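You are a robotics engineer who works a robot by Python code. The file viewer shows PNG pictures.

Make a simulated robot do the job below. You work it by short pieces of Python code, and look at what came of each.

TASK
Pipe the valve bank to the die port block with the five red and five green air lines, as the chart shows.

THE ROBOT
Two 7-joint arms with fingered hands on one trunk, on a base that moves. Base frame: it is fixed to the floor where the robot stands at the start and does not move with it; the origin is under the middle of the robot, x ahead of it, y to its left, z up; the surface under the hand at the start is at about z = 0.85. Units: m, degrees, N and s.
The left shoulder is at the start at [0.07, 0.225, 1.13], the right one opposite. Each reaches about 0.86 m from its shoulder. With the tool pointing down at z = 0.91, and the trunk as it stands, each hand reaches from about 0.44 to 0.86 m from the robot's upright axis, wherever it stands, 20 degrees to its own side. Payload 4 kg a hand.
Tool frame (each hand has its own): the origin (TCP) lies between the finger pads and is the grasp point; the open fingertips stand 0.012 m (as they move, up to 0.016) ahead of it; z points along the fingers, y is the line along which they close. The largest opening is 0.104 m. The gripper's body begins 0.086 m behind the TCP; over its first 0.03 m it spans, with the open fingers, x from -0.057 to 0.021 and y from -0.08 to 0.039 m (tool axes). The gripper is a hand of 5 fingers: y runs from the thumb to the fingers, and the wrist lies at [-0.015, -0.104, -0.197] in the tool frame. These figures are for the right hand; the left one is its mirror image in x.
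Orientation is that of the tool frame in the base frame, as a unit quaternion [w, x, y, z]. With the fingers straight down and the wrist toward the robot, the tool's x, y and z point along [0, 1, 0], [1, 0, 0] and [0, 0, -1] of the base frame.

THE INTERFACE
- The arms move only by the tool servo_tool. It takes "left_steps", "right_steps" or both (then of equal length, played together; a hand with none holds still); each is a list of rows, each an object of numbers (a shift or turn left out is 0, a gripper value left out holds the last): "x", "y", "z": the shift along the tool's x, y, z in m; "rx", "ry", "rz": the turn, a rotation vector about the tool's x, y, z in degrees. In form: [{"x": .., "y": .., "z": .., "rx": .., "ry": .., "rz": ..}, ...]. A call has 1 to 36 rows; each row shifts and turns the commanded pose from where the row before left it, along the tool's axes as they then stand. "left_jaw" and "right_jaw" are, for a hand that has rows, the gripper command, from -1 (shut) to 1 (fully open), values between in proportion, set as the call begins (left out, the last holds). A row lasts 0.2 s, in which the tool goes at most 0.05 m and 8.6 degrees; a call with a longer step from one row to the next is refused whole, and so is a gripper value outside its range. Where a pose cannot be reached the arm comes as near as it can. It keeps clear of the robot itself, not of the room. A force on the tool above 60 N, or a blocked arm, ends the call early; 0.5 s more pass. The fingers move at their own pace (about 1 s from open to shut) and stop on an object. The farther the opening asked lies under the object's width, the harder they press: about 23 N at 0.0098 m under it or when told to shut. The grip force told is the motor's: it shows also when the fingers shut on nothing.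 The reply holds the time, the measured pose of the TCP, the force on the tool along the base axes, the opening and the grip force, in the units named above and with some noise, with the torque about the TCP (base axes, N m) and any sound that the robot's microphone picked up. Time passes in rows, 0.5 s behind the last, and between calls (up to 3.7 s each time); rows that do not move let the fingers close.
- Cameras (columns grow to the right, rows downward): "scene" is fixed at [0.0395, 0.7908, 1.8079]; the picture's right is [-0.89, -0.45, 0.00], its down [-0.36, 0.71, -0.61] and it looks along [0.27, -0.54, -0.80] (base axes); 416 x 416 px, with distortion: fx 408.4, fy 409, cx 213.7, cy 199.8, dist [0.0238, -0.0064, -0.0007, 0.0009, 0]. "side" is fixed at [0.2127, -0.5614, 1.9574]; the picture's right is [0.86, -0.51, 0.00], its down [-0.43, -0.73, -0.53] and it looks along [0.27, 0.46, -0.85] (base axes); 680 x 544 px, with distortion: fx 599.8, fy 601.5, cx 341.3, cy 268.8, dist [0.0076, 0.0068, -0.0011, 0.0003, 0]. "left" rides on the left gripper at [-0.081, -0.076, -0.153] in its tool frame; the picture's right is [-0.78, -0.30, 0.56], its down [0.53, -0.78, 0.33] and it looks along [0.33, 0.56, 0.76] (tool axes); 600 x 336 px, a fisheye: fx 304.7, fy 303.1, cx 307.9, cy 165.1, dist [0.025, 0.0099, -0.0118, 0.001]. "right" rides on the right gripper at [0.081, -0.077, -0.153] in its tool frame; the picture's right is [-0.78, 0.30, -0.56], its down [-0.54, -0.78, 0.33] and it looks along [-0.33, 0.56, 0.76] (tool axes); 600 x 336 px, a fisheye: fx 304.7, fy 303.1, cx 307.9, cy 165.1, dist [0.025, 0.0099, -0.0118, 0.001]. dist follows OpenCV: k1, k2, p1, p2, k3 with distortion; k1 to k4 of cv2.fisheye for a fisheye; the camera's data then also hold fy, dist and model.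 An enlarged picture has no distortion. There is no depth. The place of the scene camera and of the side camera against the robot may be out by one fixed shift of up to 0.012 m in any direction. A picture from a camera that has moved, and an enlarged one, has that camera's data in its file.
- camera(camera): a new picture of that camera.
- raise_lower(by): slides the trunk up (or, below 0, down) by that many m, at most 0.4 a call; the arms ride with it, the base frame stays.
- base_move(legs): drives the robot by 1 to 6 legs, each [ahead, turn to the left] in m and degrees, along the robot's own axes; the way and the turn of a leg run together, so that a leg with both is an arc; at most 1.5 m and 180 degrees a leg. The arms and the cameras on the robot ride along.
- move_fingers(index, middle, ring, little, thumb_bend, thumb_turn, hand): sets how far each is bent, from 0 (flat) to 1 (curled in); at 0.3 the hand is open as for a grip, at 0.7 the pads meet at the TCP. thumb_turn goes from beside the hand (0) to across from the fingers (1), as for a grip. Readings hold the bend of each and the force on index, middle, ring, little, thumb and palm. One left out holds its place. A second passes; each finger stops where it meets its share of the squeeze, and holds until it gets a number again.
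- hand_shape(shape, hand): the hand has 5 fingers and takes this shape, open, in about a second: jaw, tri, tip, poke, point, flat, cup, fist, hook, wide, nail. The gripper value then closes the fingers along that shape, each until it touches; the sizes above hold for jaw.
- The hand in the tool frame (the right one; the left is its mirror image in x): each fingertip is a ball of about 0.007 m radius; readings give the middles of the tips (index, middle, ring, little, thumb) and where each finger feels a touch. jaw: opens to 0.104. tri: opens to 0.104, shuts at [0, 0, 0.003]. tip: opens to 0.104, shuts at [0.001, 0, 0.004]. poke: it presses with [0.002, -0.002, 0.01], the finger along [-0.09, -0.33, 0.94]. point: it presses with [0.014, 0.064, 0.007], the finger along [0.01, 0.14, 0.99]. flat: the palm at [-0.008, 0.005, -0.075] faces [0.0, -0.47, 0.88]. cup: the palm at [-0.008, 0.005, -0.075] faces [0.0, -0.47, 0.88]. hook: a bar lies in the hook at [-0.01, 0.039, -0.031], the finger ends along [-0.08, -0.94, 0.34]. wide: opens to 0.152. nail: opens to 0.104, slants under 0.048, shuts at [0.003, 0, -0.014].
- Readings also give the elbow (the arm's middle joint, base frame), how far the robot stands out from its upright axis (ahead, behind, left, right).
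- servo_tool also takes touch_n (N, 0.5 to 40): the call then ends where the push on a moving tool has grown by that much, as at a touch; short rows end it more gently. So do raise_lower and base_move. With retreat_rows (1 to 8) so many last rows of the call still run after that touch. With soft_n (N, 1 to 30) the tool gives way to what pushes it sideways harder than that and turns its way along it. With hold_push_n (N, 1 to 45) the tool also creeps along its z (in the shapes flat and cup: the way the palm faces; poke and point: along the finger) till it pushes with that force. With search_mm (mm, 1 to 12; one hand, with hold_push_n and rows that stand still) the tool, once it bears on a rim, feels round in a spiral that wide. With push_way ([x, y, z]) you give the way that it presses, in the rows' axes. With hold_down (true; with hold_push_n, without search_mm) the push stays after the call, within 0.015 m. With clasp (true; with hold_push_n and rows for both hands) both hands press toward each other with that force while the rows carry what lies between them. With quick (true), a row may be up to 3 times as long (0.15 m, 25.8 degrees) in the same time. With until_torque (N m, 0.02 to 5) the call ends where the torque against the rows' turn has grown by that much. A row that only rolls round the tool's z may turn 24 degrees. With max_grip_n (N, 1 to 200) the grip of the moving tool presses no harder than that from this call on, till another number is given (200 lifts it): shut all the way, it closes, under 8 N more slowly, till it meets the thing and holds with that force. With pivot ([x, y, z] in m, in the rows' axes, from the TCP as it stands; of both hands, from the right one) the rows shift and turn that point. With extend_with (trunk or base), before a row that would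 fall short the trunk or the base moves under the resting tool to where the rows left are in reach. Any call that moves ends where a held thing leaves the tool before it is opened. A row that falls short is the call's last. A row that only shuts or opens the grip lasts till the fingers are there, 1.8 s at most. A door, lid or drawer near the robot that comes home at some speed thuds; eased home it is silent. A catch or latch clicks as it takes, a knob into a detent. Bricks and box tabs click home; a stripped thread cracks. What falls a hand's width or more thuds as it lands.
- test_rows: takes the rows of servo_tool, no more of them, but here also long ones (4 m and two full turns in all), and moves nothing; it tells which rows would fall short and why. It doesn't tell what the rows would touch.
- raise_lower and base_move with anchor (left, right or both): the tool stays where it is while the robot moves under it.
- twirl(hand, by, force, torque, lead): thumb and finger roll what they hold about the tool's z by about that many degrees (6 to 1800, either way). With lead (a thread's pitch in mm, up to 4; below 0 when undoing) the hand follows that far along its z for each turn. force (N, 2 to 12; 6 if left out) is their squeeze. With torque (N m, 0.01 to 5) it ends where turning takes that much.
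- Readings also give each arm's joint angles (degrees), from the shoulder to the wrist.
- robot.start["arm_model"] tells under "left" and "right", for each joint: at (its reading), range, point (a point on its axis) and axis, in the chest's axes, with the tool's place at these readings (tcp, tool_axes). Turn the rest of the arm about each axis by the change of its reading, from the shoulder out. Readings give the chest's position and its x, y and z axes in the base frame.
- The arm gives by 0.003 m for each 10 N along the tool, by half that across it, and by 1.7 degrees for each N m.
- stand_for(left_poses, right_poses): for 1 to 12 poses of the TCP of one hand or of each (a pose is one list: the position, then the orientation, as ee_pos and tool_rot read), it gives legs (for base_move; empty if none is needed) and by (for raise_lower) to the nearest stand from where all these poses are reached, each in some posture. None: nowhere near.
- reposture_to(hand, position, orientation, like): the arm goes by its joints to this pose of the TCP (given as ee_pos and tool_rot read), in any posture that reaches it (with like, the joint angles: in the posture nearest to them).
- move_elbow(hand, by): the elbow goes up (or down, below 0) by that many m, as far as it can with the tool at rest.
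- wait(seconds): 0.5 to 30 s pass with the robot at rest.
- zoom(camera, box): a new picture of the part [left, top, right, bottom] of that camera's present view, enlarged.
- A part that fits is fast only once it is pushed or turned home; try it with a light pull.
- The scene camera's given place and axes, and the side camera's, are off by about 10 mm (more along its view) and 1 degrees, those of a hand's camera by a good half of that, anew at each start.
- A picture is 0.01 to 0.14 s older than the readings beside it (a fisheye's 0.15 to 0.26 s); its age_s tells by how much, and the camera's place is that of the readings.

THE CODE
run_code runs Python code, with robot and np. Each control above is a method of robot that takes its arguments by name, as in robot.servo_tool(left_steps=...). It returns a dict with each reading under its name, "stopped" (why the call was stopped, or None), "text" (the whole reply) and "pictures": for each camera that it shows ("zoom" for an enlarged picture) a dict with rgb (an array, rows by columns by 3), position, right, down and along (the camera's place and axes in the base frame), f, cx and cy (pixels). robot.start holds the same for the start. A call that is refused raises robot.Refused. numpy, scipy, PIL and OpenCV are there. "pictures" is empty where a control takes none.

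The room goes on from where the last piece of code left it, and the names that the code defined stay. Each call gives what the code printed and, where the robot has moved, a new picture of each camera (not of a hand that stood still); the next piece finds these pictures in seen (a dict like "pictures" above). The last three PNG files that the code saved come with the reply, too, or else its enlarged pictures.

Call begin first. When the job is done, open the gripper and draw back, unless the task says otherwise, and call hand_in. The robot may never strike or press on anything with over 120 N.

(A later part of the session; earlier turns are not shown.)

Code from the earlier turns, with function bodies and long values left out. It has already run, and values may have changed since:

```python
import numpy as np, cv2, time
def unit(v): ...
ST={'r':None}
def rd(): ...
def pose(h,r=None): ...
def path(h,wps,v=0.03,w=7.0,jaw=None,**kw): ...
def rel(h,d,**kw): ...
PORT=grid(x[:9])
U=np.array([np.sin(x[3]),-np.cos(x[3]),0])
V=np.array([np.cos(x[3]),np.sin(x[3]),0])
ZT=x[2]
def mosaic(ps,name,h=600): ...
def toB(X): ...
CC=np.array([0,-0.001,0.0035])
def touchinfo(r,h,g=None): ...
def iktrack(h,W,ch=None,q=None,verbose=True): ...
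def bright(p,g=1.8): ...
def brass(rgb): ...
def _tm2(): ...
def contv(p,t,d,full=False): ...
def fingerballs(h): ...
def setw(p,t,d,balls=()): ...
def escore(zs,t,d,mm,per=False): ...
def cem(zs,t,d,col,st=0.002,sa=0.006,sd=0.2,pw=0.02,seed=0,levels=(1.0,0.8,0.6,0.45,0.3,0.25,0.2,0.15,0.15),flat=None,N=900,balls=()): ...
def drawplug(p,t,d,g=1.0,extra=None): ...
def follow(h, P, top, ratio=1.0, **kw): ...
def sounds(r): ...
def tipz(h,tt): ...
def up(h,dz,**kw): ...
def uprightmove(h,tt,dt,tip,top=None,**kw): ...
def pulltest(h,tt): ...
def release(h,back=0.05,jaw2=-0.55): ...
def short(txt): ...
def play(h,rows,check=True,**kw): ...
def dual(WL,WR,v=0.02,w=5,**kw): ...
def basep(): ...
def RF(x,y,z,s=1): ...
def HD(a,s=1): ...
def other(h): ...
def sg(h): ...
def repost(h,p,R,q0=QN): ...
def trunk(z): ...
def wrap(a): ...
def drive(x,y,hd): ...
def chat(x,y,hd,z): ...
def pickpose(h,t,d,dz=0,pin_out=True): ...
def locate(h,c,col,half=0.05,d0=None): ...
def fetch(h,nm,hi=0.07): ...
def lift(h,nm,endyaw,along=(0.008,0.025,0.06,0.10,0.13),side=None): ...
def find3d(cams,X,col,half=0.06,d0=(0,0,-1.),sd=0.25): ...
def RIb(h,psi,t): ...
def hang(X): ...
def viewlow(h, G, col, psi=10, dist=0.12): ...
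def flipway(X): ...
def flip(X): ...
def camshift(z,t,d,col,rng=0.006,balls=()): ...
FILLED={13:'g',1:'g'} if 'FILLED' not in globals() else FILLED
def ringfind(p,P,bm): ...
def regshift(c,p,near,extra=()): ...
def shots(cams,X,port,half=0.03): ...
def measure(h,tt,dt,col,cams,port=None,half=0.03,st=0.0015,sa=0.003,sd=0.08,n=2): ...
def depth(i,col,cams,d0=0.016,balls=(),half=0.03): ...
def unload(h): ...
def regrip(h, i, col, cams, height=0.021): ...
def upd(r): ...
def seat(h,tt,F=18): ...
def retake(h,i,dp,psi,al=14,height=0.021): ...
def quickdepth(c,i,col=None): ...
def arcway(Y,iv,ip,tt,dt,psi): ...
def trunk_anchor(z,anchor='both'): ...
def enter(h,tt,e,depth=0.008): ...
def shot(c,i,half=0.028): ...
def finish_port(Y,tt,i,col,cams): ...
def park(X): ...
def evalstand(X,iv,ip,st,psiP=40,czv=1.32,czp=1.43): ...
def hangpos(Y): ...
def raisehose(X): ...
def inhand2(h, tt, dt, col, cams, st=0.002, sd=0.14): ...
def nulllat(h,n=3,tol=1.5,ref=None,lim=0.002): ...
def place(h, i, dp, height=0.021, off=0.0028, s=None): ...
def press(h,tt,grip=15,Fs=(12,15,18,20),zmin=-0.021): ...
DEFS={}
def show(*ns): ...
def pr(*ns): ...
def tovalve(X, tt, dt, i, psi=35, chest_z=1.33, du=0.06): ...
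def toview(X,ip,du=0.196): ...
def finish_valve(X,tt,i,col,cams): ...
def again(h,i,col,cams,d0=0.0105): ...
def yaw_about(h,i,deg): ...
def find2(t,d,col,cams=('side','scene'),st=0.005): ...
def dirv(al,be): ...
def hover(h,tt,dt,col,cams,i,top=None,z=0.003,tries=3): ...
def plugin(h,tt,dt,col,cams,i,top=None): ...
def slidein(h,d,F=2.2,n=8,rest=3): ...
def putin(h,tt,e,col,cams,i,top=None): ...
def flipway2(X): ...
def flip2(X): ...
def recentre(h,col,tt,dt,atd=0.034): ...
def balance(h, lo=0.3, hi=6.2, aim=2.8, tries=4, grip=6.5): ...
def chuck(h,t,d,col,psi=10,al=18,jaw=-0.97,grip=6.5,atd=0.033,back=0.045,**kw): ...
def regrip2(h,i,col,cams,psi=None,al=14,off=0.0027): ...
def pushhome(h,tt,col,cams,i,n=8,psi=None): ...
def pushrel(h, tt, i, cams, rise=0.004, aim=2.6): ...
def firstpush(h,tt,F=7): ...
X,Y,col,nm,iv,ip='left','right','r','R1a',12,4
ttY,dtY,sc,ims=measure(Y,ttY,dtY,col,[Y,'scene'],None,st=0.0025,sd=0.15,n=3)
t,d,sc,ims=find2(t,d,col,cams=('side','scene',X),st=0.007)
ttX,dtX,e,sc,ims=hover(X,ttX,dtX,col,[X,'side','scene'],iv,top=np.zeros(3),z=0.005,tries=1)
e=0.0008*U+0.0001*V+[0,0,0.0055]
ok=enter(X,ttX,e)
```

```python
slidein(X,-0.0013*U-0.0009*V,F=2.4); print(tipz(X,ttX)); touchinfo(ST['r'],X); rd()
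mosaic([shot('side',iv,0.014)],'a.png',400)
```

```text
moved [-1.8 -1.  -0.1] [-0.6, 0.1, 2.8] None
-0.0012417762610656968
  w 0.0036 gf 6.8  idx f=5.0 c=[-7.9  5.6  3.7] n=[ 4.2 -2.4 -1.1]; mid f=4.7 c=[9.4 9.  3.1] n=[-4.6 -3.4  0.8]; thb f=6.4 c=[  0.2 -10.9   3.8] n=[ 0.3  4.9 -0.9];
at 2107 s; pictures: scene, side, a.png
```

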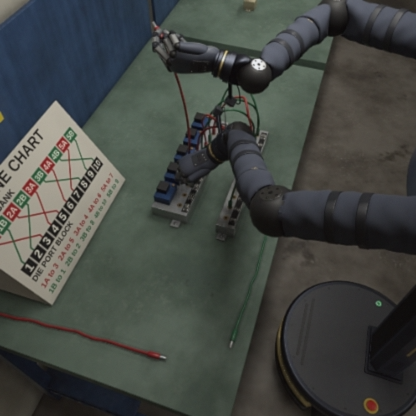

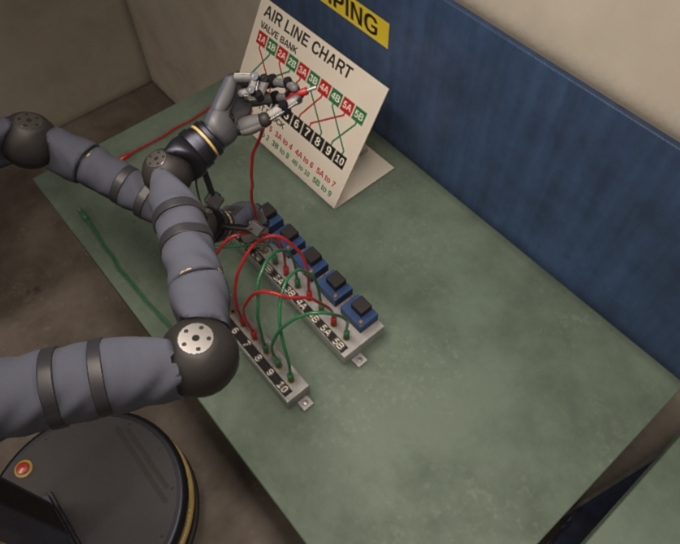

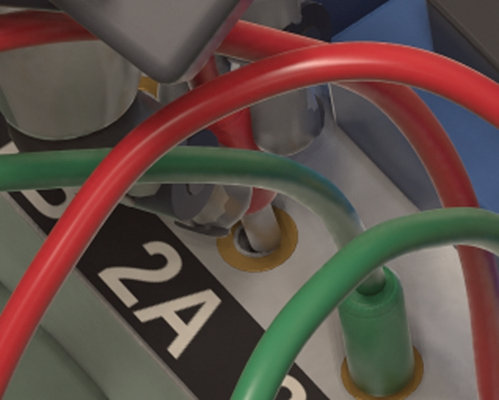

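```python
up(X,0.0028,rest=2); rd(); print(ST['r'][X+'_mean force'],tipz(X,ttX))
t2,d2,sc,ims=measure(X,ttX,dtX,col,['side'],PORT[iv],st=0.0015,sa=0.0003,sd=0.06)
mosaic(ims+[shot('side',iv,0.014),shot(X,iv,0.02)],'a.png',400)
```

```text
[-0.06, -0.31, -0.08] 0.001259308560804584
inhand tip [ 5.3 -2.  36.1] alpha 9.0 beta -3.4 [0.42]
  tip-port u,v,z mm [0.9  0.72 1.35] tilt u,v deg [4.1 2. ]
at 2109 s; pictures: scene, side, a.png
```

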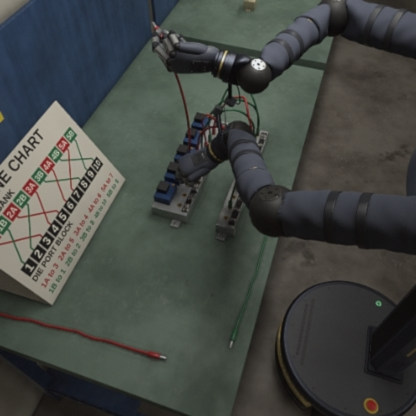

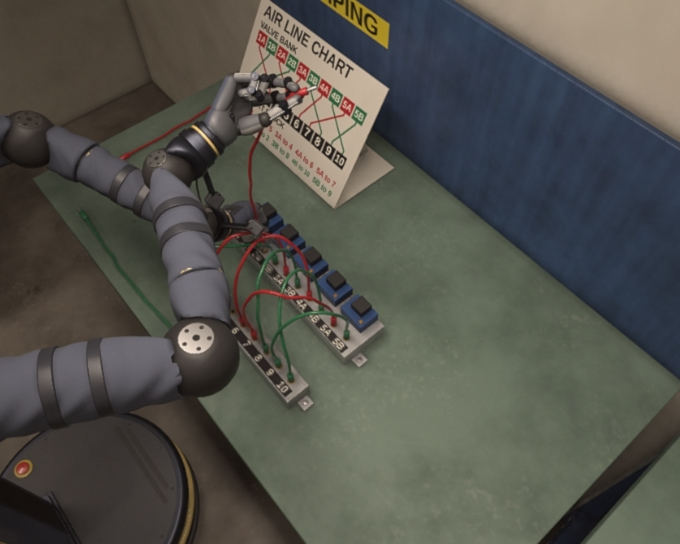

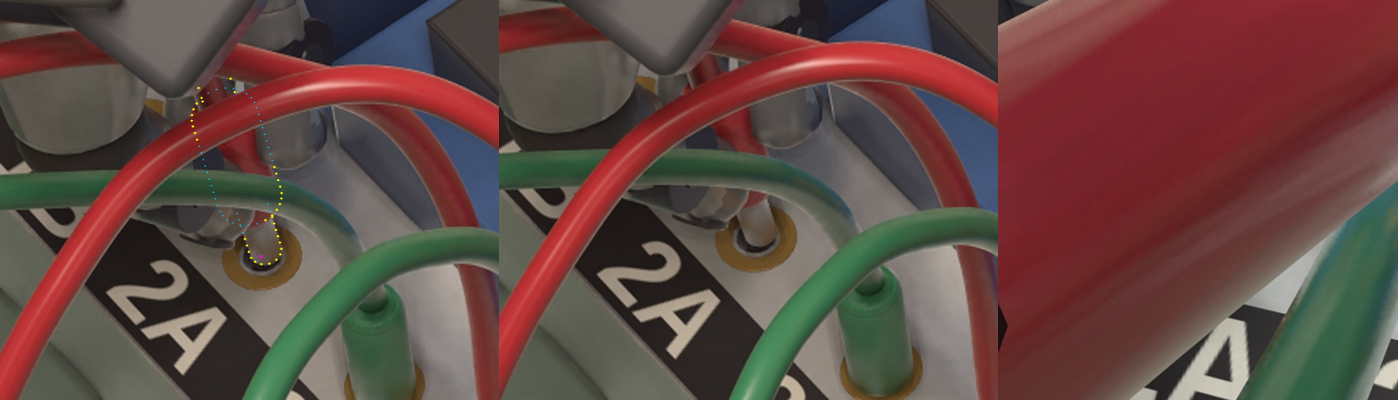

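```python
ttX,dtX=t2,d2
for k in range(3):
    uprightmove(X,ttX,dtX,PORT[iv]+[0,0,0.002],None,v=0.004,w=3); rd(); rd()
    ttX,dtX,sc,ims=measure(X,ttX,dtX,col,['side'],PORT[iv],st=0.0012,sa=0.0003,sd=0.03)
    p,R=pose(X); e=p+R@ttX-PORT[iv]
    if np.hypot(*e[:2])<0.0008: break
e[:2]*=0.5
ok=enter(X,ttX,e); rd(); print(ok,ST['r'][X+'_mean force'])
mosaic(ims+[shot('side',iv,0.014)],'a.png',400)
```

```text
inhand tip [ 5.2 -1.8 36.1] alpha 8.5 beta -2.8 [0.43]
  tip-port u,v,z mm [0.2  0.01 2.  ] tilt u,v deg [0.2 0.9]
STOP: stopped in row 12 (left hand): the force on the tool changed by as much as was asked; the commanded pose now l
enter: tip z -5.0 [1.1, 0.5, 0.9]
  w 0.0037 gf 6.4  idx f=5.2 c=[-7.9  5.6  3.7] n=[ 4.1 -2.2 -1. ]; mid f=5.0 c=[9.2 9.3 3.2] n=[-3.7 -4.4  2.8]; thb f=5.9 c=[  0.3 -10.    3.1] n=[ 0.5  5.  -0.3];
True [0.12, 0.0, 0.62]
at 2115 s; pictures: scene, left, side, a.png
```

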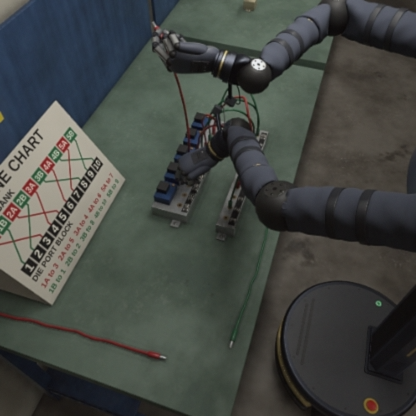

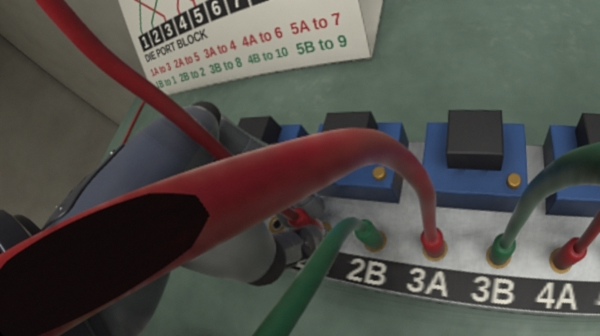

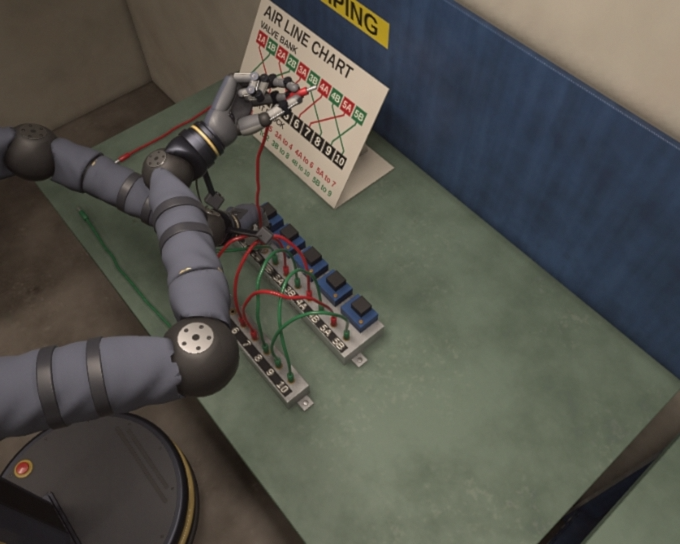

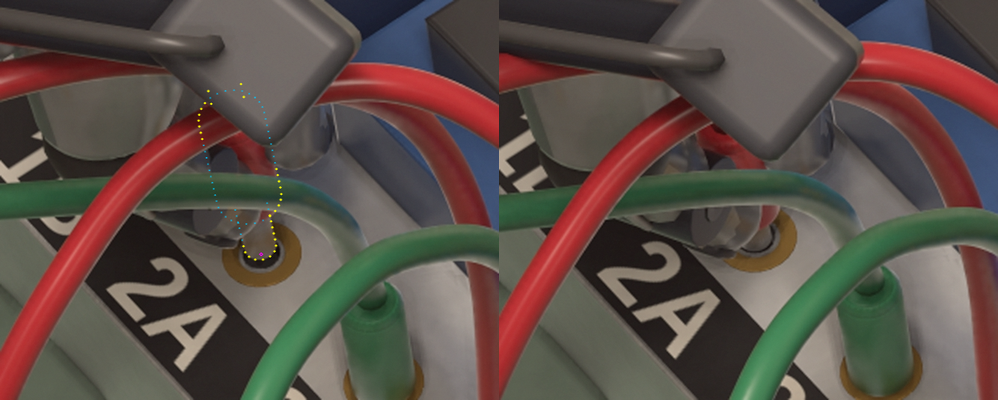

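```python
rel(Y,[0,0,-0.012])
ok,ttX=pushrel(X,ttX,iv,[X,'side'],rise=0.005); print(ok)
```

```text
first push tip z -11.4 [0.1, -0.3, 5.6]
  w 0.0038 gf 7.0  idx f=5.3 c=[-7.9  5.6  3.7] n=[ 3.6 -1.8 -1.1]; mid f=6.1 c=[9.3 9.3 4.1] n=[-4.6 -3.9  2.9]; thb f=6.5 c=[  1.2 -10.4   3.3] n=[-0.5  5.5 -0.5];
  w 0.0131 gf 0.1 
regrip move [ 0.5 -0.9  5. ]
  w 0.0035 gf 10.8  idx f=3.3 c=[-8.7  4.3  2.5] n=[ 4.5 -0.2 -0.5]; mid f=7.9 c=[ 8.2 11.4  3.6] n=[-1.7 -3.7  0. ]; thb f=8.5 c=[-0.3 -9.9  3.1] n=[1.7 5.1 0.1];
 push 12 lat [-0.7  0.1] tip z -12.9 [-1.2, 0.5, 8.9] None [] [5.2, 13.9, 0.1, 0.0, 14.1, 0.0]
 push 15 lat [-1.4  0.4] tip z -14.7 [-2.5, -0.4, 13.8] None [] [0.0, 11.3, 0.0, 0.0, 15.0, 0.1]
 push 18 lat [-0.6  0.3] tip z -21.6 [-1.6, 0.4, 14.5] None ['heard: snap'] [0.0, 12.2, 0.0, 0.0, 15.0, 0.1]
 seat tip z -22.0 -> -25.8 [-1.8, -0.3, 13.1] [0.4, 12.2, 0.0, 0.0, 15.1, 0.0]
snap [(2135.7, 'heard: snap')]
torque [0.09, -0.05, -0.02]
  w 0.0042 gf 14.9  idx f=0.4 c=[-8.1  1.1  2.3] n=[  3.    7.  -12.6]; mid f=12.2 c=[10.7 10.7  4.4] n=[-3.  -2.4  2.3]; thb f=15.1 c=[-3.5 -4.8  0.7] n=[ 1.4  3.2 -0.8];
True
at 2138 s; pictures: scene, right, left, side, b.png
```

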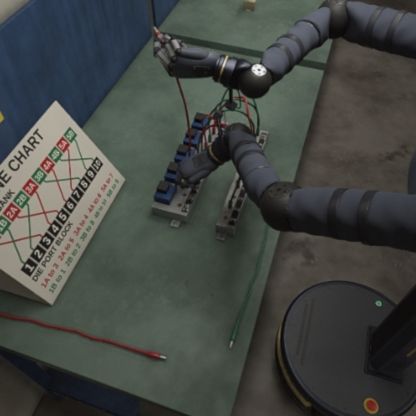

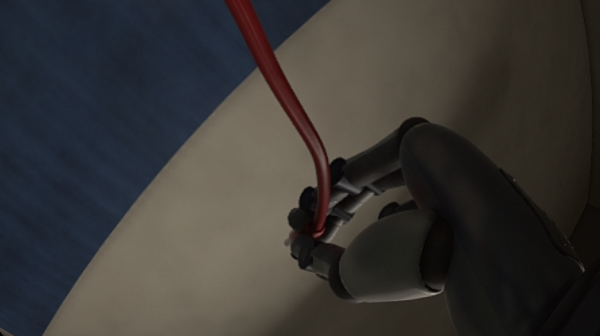

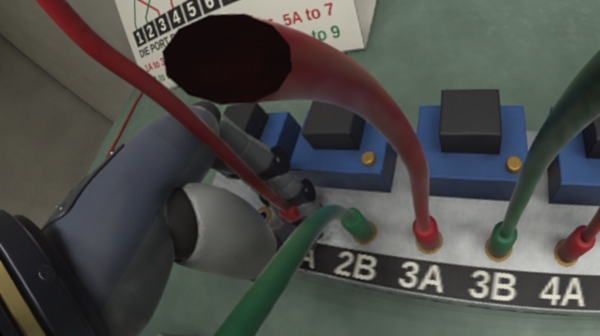

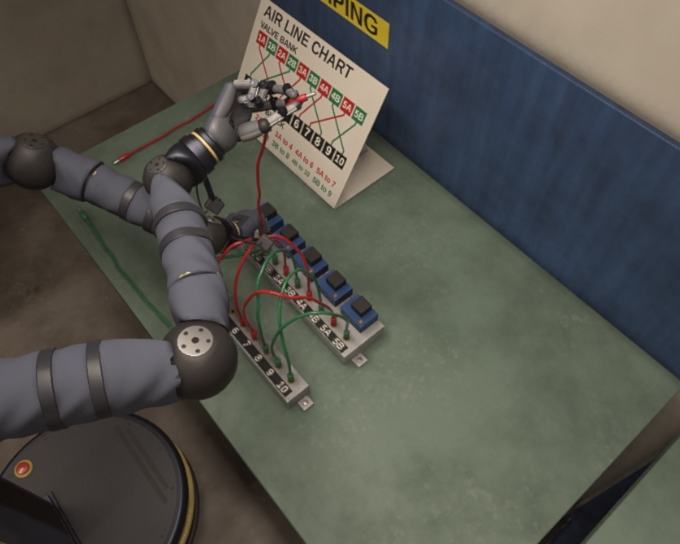

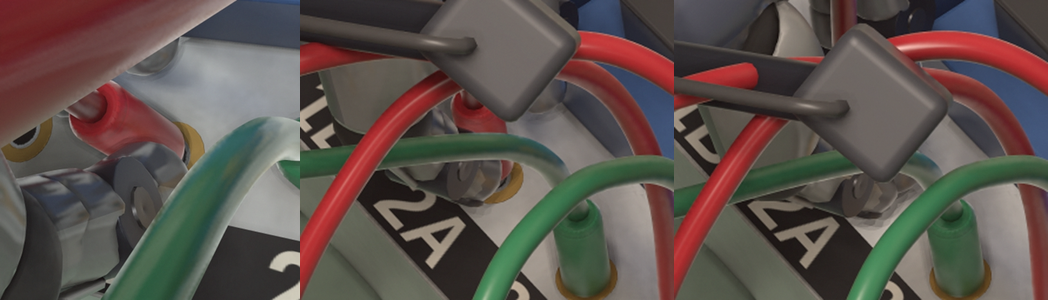

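```python
open('lib38.py','w').write('''
def release(h,back=0.05,jaw2=-0.58,rise=0.022):
    r=upd(robot.servo_tool(**{h+'_steps':[{}]*4,h+'_jaw':-0.85})); touchinfo(r,h)
    r=up(h,rise,v=0.004,touch_n=6); r=upd(robot.servo_tool(**{h+'_steps':[{}]*2,h+'_jaw':jaw2})); touchinfo(r,h)
    p,R=pose(h); lean=unit([R[0,0],R[1,0],0])*(-1 if h=='right' else 1)
    r=rel(h,back*lean+[0,0,0.01],v=0.008,touch_n=4); touchinfo(r,h); return r
'''); exec(open('lib38.py').read())
pulltest(X,ttX); release(X,rise=0.027); FILLED[iv]=col
r=rel(X,-0.05*U+[0,0,0.015]); rd()
dp,ims=depth(iv,col,[X,'side','scene']); mosaic(ims,'a.png',350); show(ST['r'],X); print(toB(pose(X)[0]))
```

```text
pull: Fz -3.6 tip z -24.4 []
  w 0.0081 gf 0.1  mid f=1.8 c=[ 8.1 11.3  3.3] n=[-3.8 -3.9  1.5];
  w 0.021 gf 0.0 
  w 0.021 gf 0.1 
  reg left [10, 11] [-1.  -0.2 -0.3]
port 12 tip-port mm [ -0.08   0.04 -16.94] tilt [-1.   0.2] [0.54 0.47 0.03]
None pos [0.3968, 0.2233, 0.9617] q [0.086, 0.383, 0.92, -0.003] F [-0.3, -0.7, 0.5] w 0.0211 gf 0.0 J [68.7, 15.0, -92.2, 83.1, 28.9, -85.3, 113.6] elb [0.1136, 0.4328, 1.209]
[-0.0114  0.1039  0.9617]
at 2157 s; pictures: scene, left, side, a.png
```

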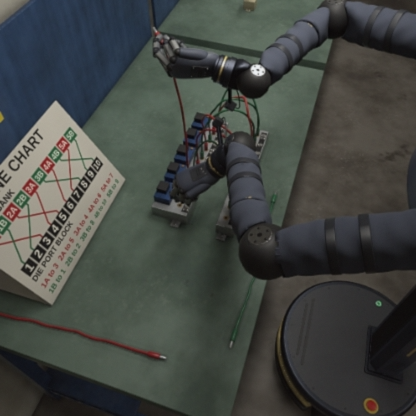

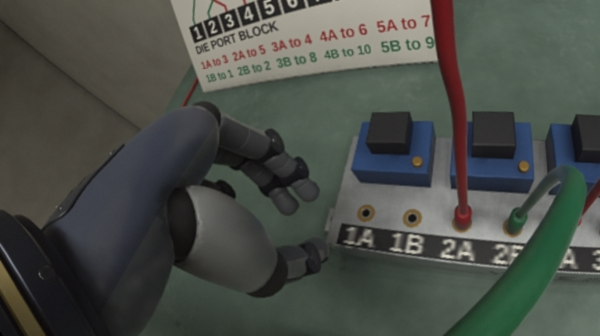

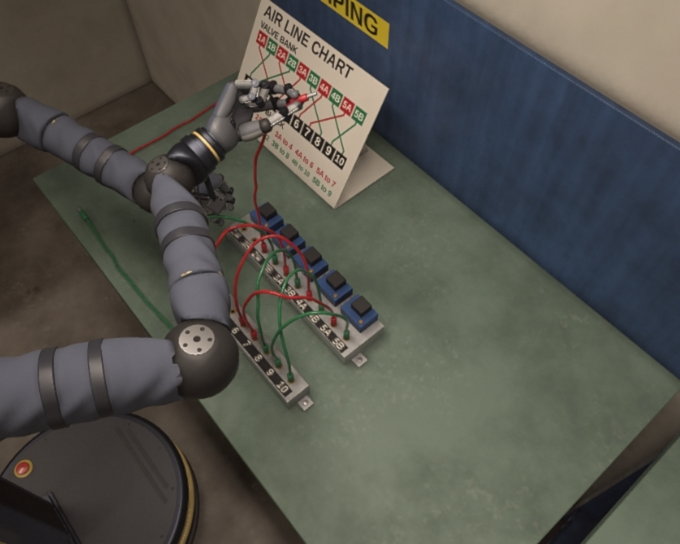

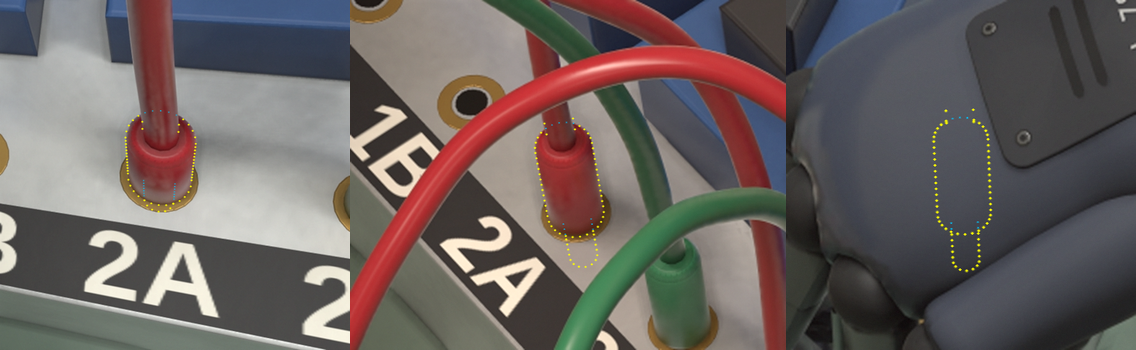

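```python
r=toview(X,ip,0.20); show(r,X)
trunk_anchor(1.43); rd()
ttY,dtY,sc,ims=measure(Y,ttY,dtY,col,[Y,'side','scene'],None,st=0.0025,sd=0.2,n=3); mosaic(ims,'b.png',300); touchinfo(ST['r'],Y)
W=arcway(Y,iv,ip,ttY,dtY,40); iktrack(Y,W); print([np.round(toB(w[0]),3) for w in W],toB(pose(Y)[0]))
```

```text
None pos [0.2875, 0.2429, 0.9516] q [0.263, 0.464, 0.833, -0.147] F [0.5, -0.2, 0.4] w 0.0211 gf 0.1 J [55.4, 44.6, -92.3, 115.7, 6.2, -59.4, 128.7] elb [-0.0048, 0.5625, 1.1805]
trunk None 1.4314
inhand tip [-6.1 -0.5 36.5] alpha -10.2 beta -4.0 [0.22 0.72 0.59]
  w 0.0012 gf 6.9  idx f=7.7 c=[9.  7.  3.6] n=[-2.8 -2.1  0.3]; mid f=7.6 c=[-8.7  6.9  2.9] n=[ 3.3 -2.1  0.3]; thb f=5.8 c=[ 0.5 -8.2  3.3] n=[-0.4  6.3  0.3];
   r [ 71  26 -85 101  -4 -74   6] e 0.00 elb [ 0.21 -0.21  1.34] wr [0.27 0.1  1.33]
   r [ 63  32 -72 109  19 -86  20] e 0.00 elb [ 0.19 -0.24  1.31] wr [0.26 0.06 1.35]
   r [ 47  38 -60 121  26 -91  52] e 0.00 elb [ 0.14 -0.28  1.25] wr [0.21 0.01 1.33]
   r [ 24  37 -57 122   3 -90  89] e 0.00 elb [ 0.06 -0.29  1.18] wr [0.15 0.   1.23]
   r [ 21  26 -61 106 -12 -92 103] e 0.00 elb [ 0.04 -0.24  1.15] wr [0.15 0.06 1.15]
   r [ 24  23 -60  97 -10 -86 101] e 0.00 elb [ 0.06 -0.22  1.15] wr [0.19 0.06 1.14]
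[array([0.123, 0.168, 1.266]), array([0.164, 0.09 , 1.193]), array([ 0.163, -0.009,  1.133]), array([ 0.163, -0.059,  1.033]), array([ 0.151, -0.042,  0.964]), array([ 0.151, -0.002,  0.952])] [0.1355 0.2058 1.2969]
at 2162 s; pictures: scene, left, side, b.png
```

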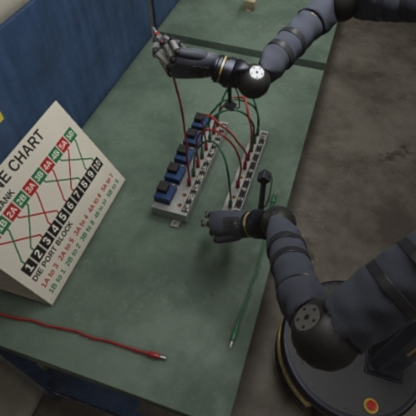

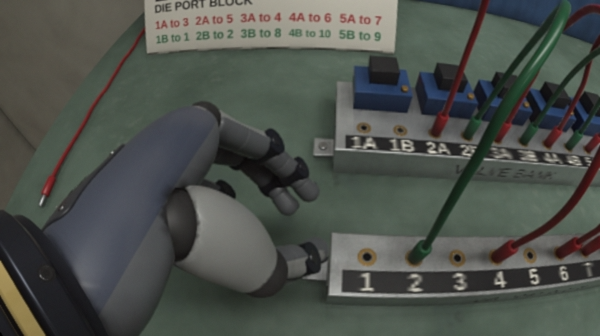

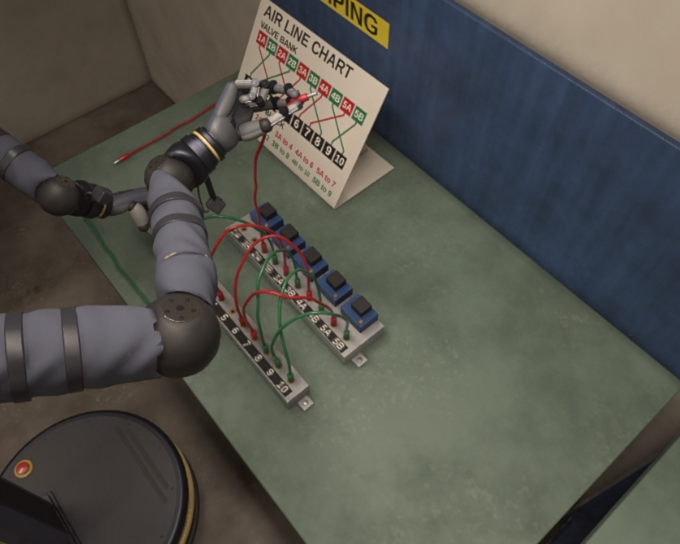

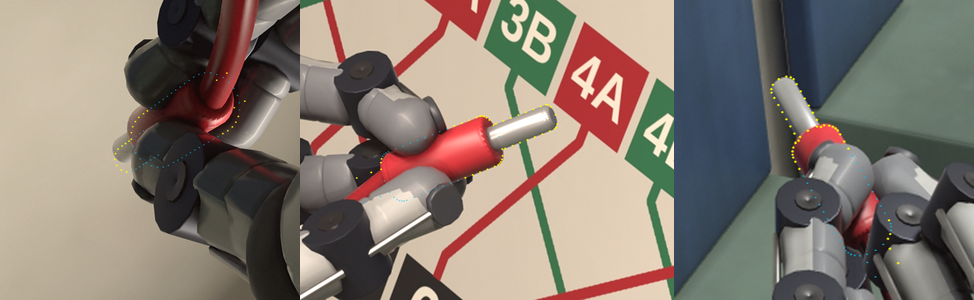

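```python
W[1]=(W[1][0]-0.03*U,W[1][1]); W[2]=(W[2][0]-0.02*U+[0,0,0.012],W[2][1]); W[3]=(W[3][0]-0.02*U-0.005*V,W[3][1]); W[4]=(W[4][0]-0.006*U,W[4][1])
r=path(Y,W[:3],v=.015,w=4); touchinfo(r,Y); r=path(Y,W[3:5],v=.012,w=4); touchinfo(r,Y); r=path(Y,W[5:],v=.005,w=4); touchinfo(r,Y); rd(); rd(); show(ST['r'],Y)
ttY,dtY,sc,ims=measure(Y,ttY,dtY,col,[Y,X,'scene'],PORT[ip],st=.002,sd=.15,n=3); mosaic(ims+[shot('side',ip,0.04)],'a.png',360)
```

```text
w 0.0012 gf 6.6  idx f=6.5 c=[9.  7.  3.6] n=[-2.2 -1.4 -0.1]; mid f=7.2 c=[-8.8  5.7  3.4] n=[ 4.5 -0.7  1.1]; thb f=6.1 c=[ 0.5 -8.2  3.3] n=[ 0.5  5.4 -0.6];
  w 0.0012 gf 7.3  idx f=5.9 c=[9.  7.  3.6] n=[-2.  -0.2  0.5]; mid f=6.3 c=[-8.8  5.7  3.4] n=[ 3.5 -0.6  1.1]; thb f=5.5 c=[ 0.5 -8.2  3.3] n=[ 0.3  6.5 -0.6];
  w 0.0011 gf 7.3  idx f=5.9 c=[9.  7.  3.6] n=[-2.  -0.6  0.3]; mid f=6.2 c=[-8.8  5.7  3.4] n=[ 3.6 -1.   0.7]; thb f=5.5 c=[ 0.5 -8.2  3.3] n=[ 0.2  5.5 -0.3];
None pos [0.3208, 0.0463, 0.9527] q [-0.012, 0.862, 0.498, 0.095] F [-0.4, 0.5, 1.2] w 0.0011 gf 6.5 J [22.0, 21.3, -56.2, 96.8, -12.0, -86.3, 98.4] elb [0.0498, -0.2096, 1.1448]
  reg right [4, 0, 2] [-0.9 -0.6 -0. ]
  reg left [4, 0, 2] [-2.2 -1.5 -0.2]
inhand tip [-5.4  0.8 37.6] alpha -9.4 beta -3.8 [0.6  0.45 0.47]
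  tip-port u,v,z mm [-0.25  3.03 24.63] tilt u,v deg [-0.2  0.8]
at 2176 s; pictures: scene, right, side, a.png
```

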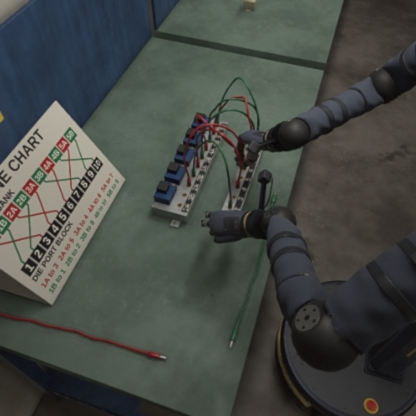

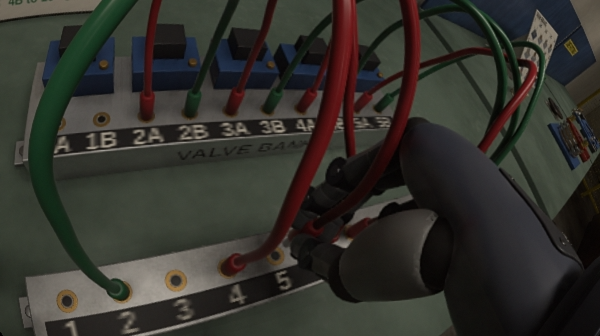

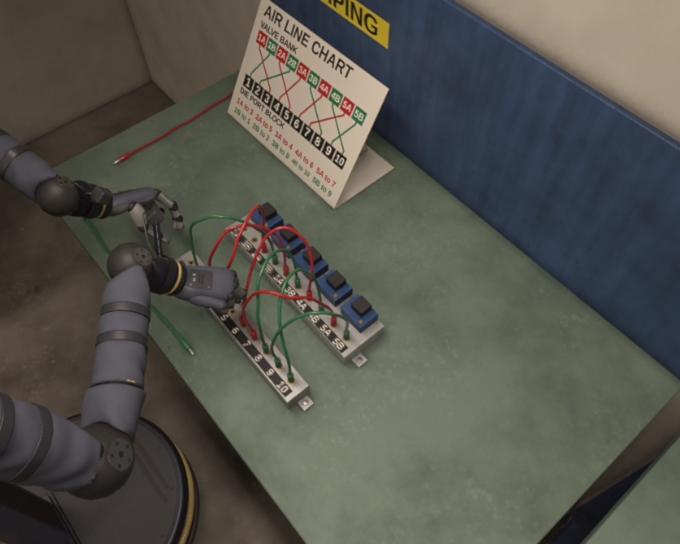

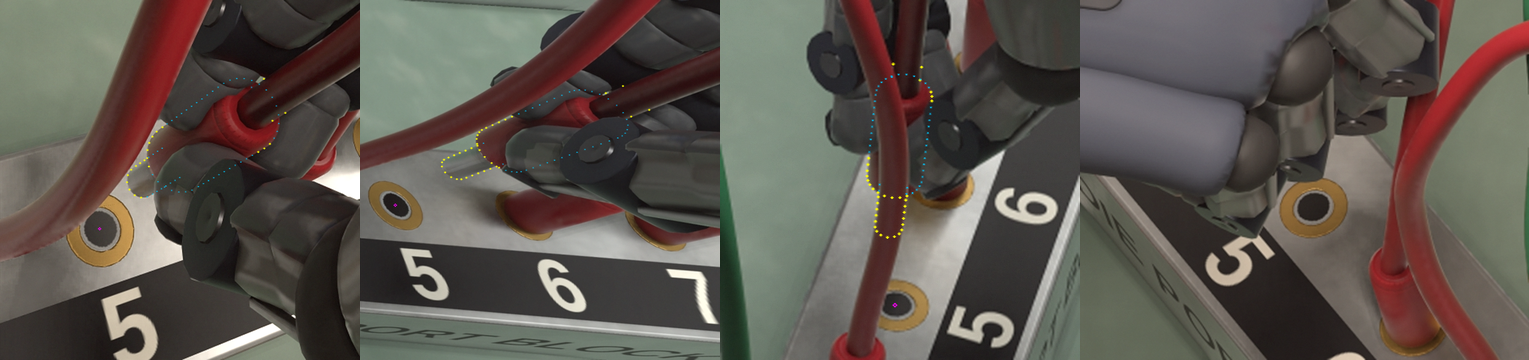

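```python
ttY,dtY,sc,ims=measure(Y,ttY,dtY,col,[Y,X],PORT[ip],st=.0015,sd=.05,n=3)
ttY,dtY,e,sc,ims=hover(Y,ttY,dtY,col,[Y,X],ip); mosaic(ims+[shot('scene',ip,0.02),shot('side',ip,0.02)],'a.png',360); touchinfo(ST['r'],Y); print(ST['r'][Y+'_mean force'])
e[:2]*=0.6; ok=enter(Y,ttY,e); rd(); mosaic([shot(c,ip,0.018) for c in(Y,X,'side')],'b.png',330); print(ok)
```

```text
reg right [4, 0, 2] [-0.9 -0.6  0. ]
  reg left [4, 0, 2] [-2.1 -1.5 -0.2]
inhand tip [-5.5  1.  37.7] alpha -9.5 beta -3.5 [0.6  0.46]
  tip-port u,v,z mm [-0.06  3.15 24.48] tilt u,v deg [-0.  1.]
  reg right [0, 2] [ 0.6 -0.8  0. ]
  reg left [4, 0, 2] [-2.3 -1.6 -0.4]
inhand tip [-5.   1.3 38.1] alpha -9.5 beta -3.5 [0.46 0.5 ]
  tip-port u,v,z mm [-0.45  0.35  3.38] tilt u,v deg [0.2 0.1]
  w 0.0011 gf 6.4  idx f=6.2 c=[9.  7.  3.6] n=[-1.8 -0.8  0.5]; mid f=6.4 c=[-8.8  5.7  3.4] n=[ 4.1 -0.8  1.2]; thb f=5.4 c=[ 0.5 -8.2  3.3] n=[0.2 5.6 0. ];
[0.06, 0.26, 2.29]
STOP: stopped in row 13 (right hand): the force on the tool changed by as much as was asked; the commanded pose now 
enter: tip z -5.3 [-0.8, 0.4, 2.2]
  w 0.0012 gf 6.7  idx f=6.6 c=[9.  7.  3.6] n=[-2.3 -0.8  0.4]; mid f=6.6 c=[-9.8  7.3  3.2] n=[ 4.4 -1.2  1.3]; thb f=5.4 c=[ 0.5 -8.2  3.3] n=[ 0.5  6.1 -0.3];
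True
at 2182 s; pictures: scene, right, side, a.png, b.png
```

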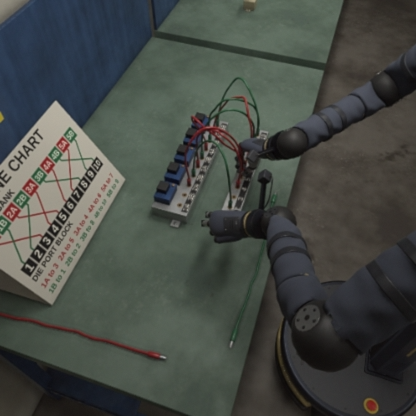

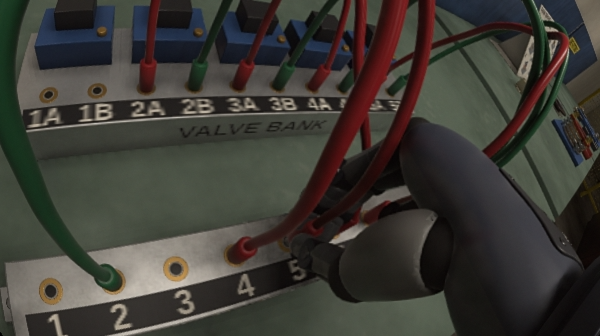

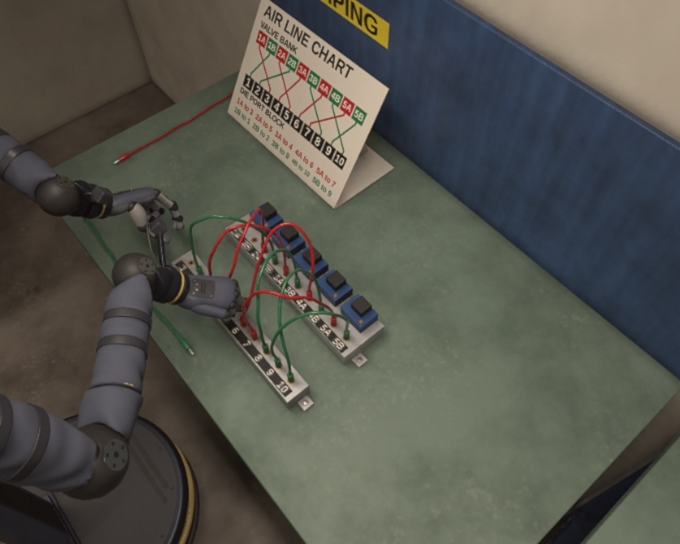

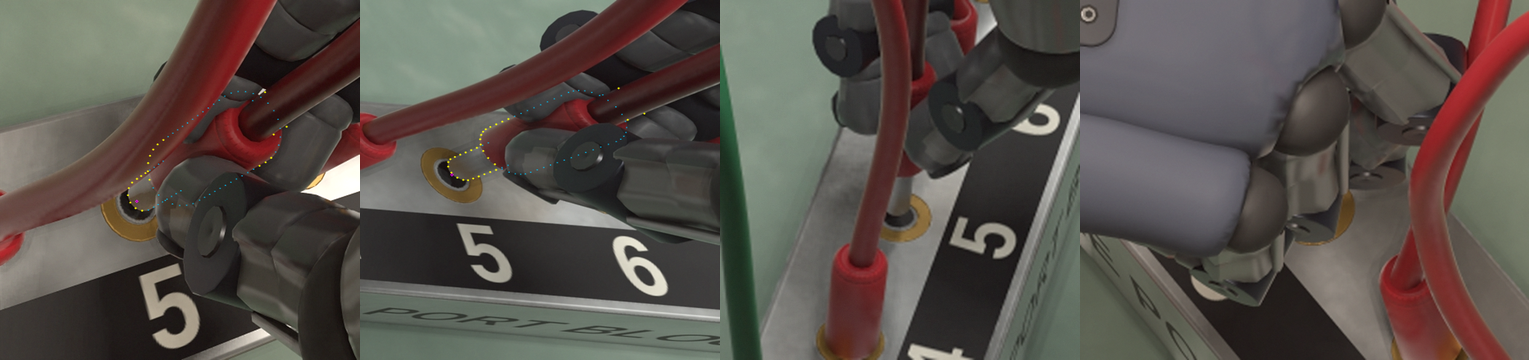

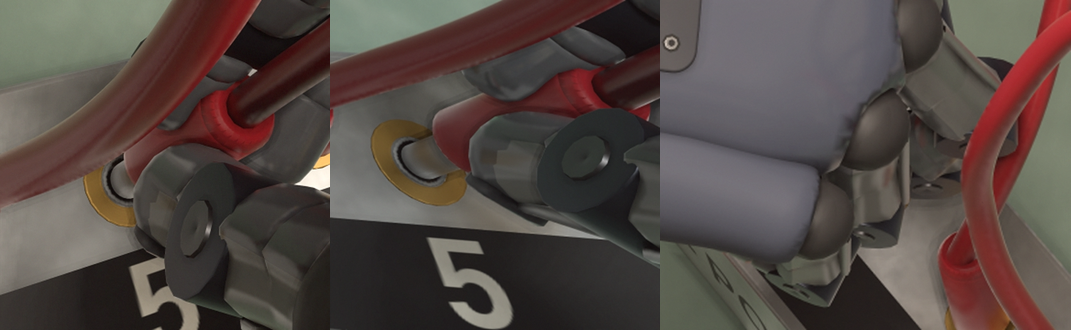

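```python
r=rd(); print(r[Y+'_mean force'],r[Y+'_torque'],r[Y+'_finger forces'])
open('lib39.py','w').write('''
F0=0.0
def unload(h):
    for k in range(4):
        F=ST['r'][h+'_ft_force'][2]-F0
        if F<2: break
        up(h,min(0.007,max(0.0012,F*0.00036)),rest=2)
'''); exec(open('lib39.py').read()); F0=2.5
z=firstpush(Y,ttY,F=9); assert z<-0.009
unload(Y); r=upd(robot.servo_tool(**{Y+'_steps':[{}]*4,Y+'_jaw':-0.76})); touchinfo(r,Y); up(Y,0.004,rest=1); r=rd(); print(r[Y+'_mean force'],r[Y+'_torque'],r[Y+'_finger forces'])
dp,A=depth(ip,col,[Y,X],d0=0.0095,balls=fingerballs(Y)); mosaic(A,'b.png',330)
```

```text
[-0.83, -0.16, 1.48] [-0.08, -0.08, 0.01] [6.5, 6.8, 0.0, 0.1, 5.5, 0.0]
 first push tip z -8.1 [-0.2, 0.3, 7.2]
 first push tip z -10.8 [-1.8, -1.0, 8.7]
  w 0.0012 gf 6.4  idx f=6.4 c=[9.  7.  3.6] n=[-2.4 -1.3  0.4]; mid f=7.7 c=[-9.   6.2  3.2] n=[ 4.3 -2.8  3.2]; thb f=6.8 c=[ 0.5 -8.2  3.3] n=[ 0.6  5.9 -0.8];
  w 0.0148 gf 0.0  idx f=0.5 c=[ 9.9 13.2  3.7] n=[-3.9 -4.4 -0.1];
[-2.42, 0.04, -1.13] [0.04, -0.06, -0.1] [0.3, 0.1, 0.1, 0.1, 0.0, 0.1]
  reg right [0, 2] [-0.7  0.4  0.2]
  reg left [4, 0, 2] [-2.1 -1.6 -0.5]
port 4 tip-port mm [  3.09   1.24 -10.39] tilt [4.9 3.5] [0.55 0.44]
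at 2194 s; pictures: scene, right, side, b.png
```

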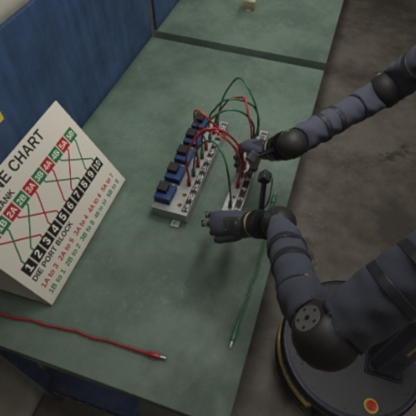

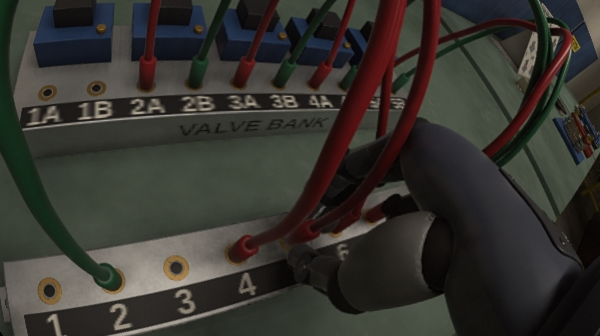

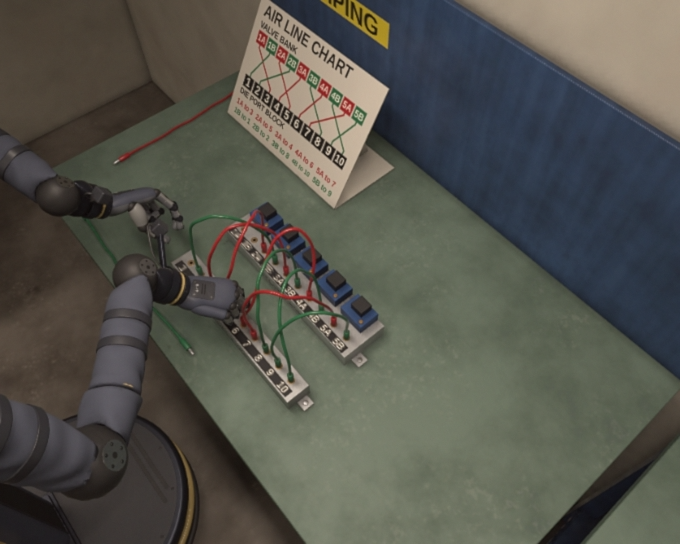

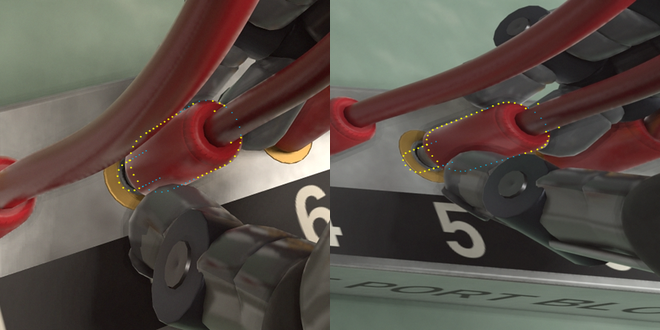

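```python
src=DEFS['nulllat'][1].replace("F[2]=0","F=F-FOFF; F[2]=0"); open('lib40.py','w').write('FOFF=np.zeros(3)\n'+src); exec(open('lib40.py').read())
yaw_about(Y,ip,-5); ttY=place(Y,ip,0.0104,height=0.022,off=0.0027)
r=upd(robot.wait(seconds=1)); FOFF=np.array(r[Y+'_mean force'])*0.8; print(FOFF,r[Y+'_finger forces'])
ok=press(Y,ttY,grip=15,Fs=(13,17,20,22)); print(ok,ST['r'][Y+'_torque']); touchinfo(ST['r'],Y); mosaic([shot(c,ip,0.022) for c in(X,'scene')],'b.png',330)
```

```text
right off target by 3.2 mm 0.2 deg
place err [1.8 1.3 1.2]
[-0.608  0.024  0.296] [0.1, 0.0, 0.0, 0.0, 0.0, 0.0]
  w 0.0029 gf 15.3  mid f=7.8 c=[-10.1   9.6   3.4] n=[ 1.9 -5.   0.8]; thb f=11.1 c=[ 0.9 -9.   1.8] n=[-1.1  4.1  0. ];
 push 13 lat [-0.  0.] tip z -11.7 [-0.2, 0.7, 10.0] None [] [0.1, 12.6, 0.0, 0.0, 19.0, 0.1]
 push 17 lat [-0.2  0. ] tip z -20.9 [6.5, 3.2, 6.3] None [] [0.0, 7.8, 0.0, 0.0, 0.1, 0.0]
 push 20 lat [7.3 2.9] tip z -30.4 [8.4, 2.0, 13.6] None [] [0.0, 12.9, 0.0, 0.0, 0.2, 0.0]
NO SNAP []
False [-0.09, -0.08, 0.03]
  w 0.0 gf 14.7  mid f=12.9 c=[-7.3  3.9  2.8] n=[-1.5 -2.6  2.4];
at 2206 s; pictures: scene, right, side, b.png
```

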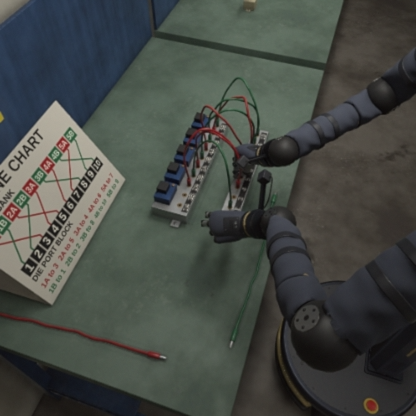

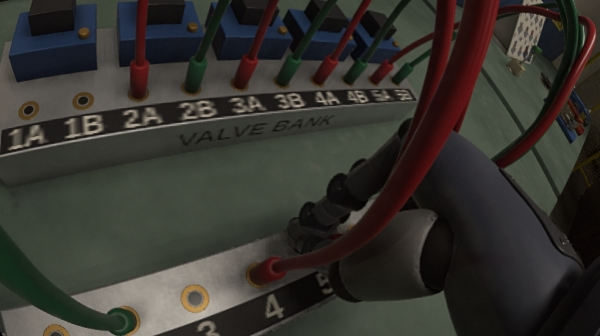

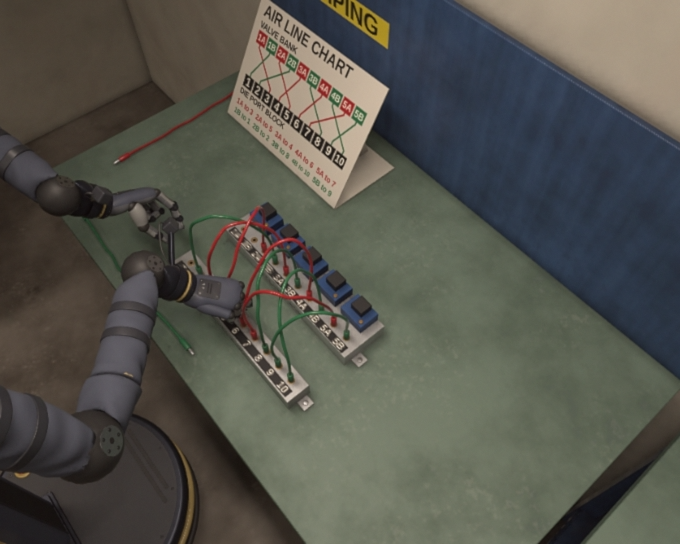

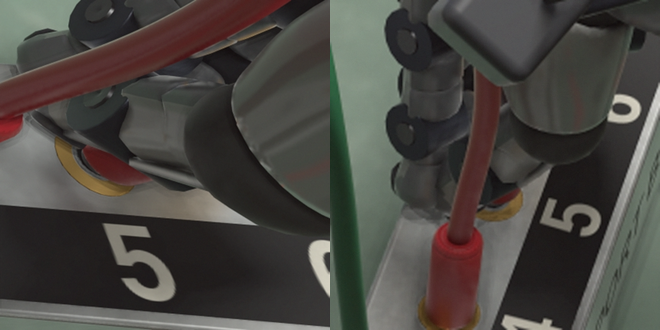

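```python
def tipsB(h,i):
    p,R=pose(h); print([np.round((toB(p+R@np.array(f))-toB(PORT[i]))*1000,1).tolist() for f in ST['r'][h+'_fingertips']],'port in tool',np.round(R.T@(PORT[i]+[0,0,(p+R@CC)[2]-ZT]-p)*1000,1))
tipsB(Y,ip); F0=0.5
r=upd(robot.servo_tool(**{Y+'_steps':[{}]*2},max_grip_n=4)); touchinfo(r,Y); print(r[Y+'_ft_force'])
r=up(Y,0.004,rest=2); touchinfo(r,Y); print(r[Y+'_ft_force']); tipsB(Y,ip); rd()
mosaic([shot(c,ip,0.025) for c in(X,'scene',Y)],'b.png',400)
```

```text
[[-9.4, 17.5, 11.0], [4.2, 9.4, 9.1], [16.9, -19.8, 71.9], [23.5, -30.1, 74.7], [-7.6, 8.7, 11.4]] port in tool [-10.7  -5.7   1.2]
  w 0.0 gf 4.6  mid f=15.9 c=[-9.1  5.3  2.7] n=[-2.3 -2.6  6. ];
[8.9, 2.5, 12.4]
  w 0.0 gf 4.0  mid f=12.2 c=[-7.5  5.6  3.7] n=[-3.2 -3.   4.4];
[7.3, 3.3, 8.1]
[[-11.2, 16.2, 11.5], [4.6, 8.0, 8.1], [14.4, -22.6, 69.5], [23.1, -32.3, 73.3], [-8.2, 5.6, 10.5]] port in tool [-9.6 -3.2  1.6]
at 2209 s; pictures: scene, side, b.png
```

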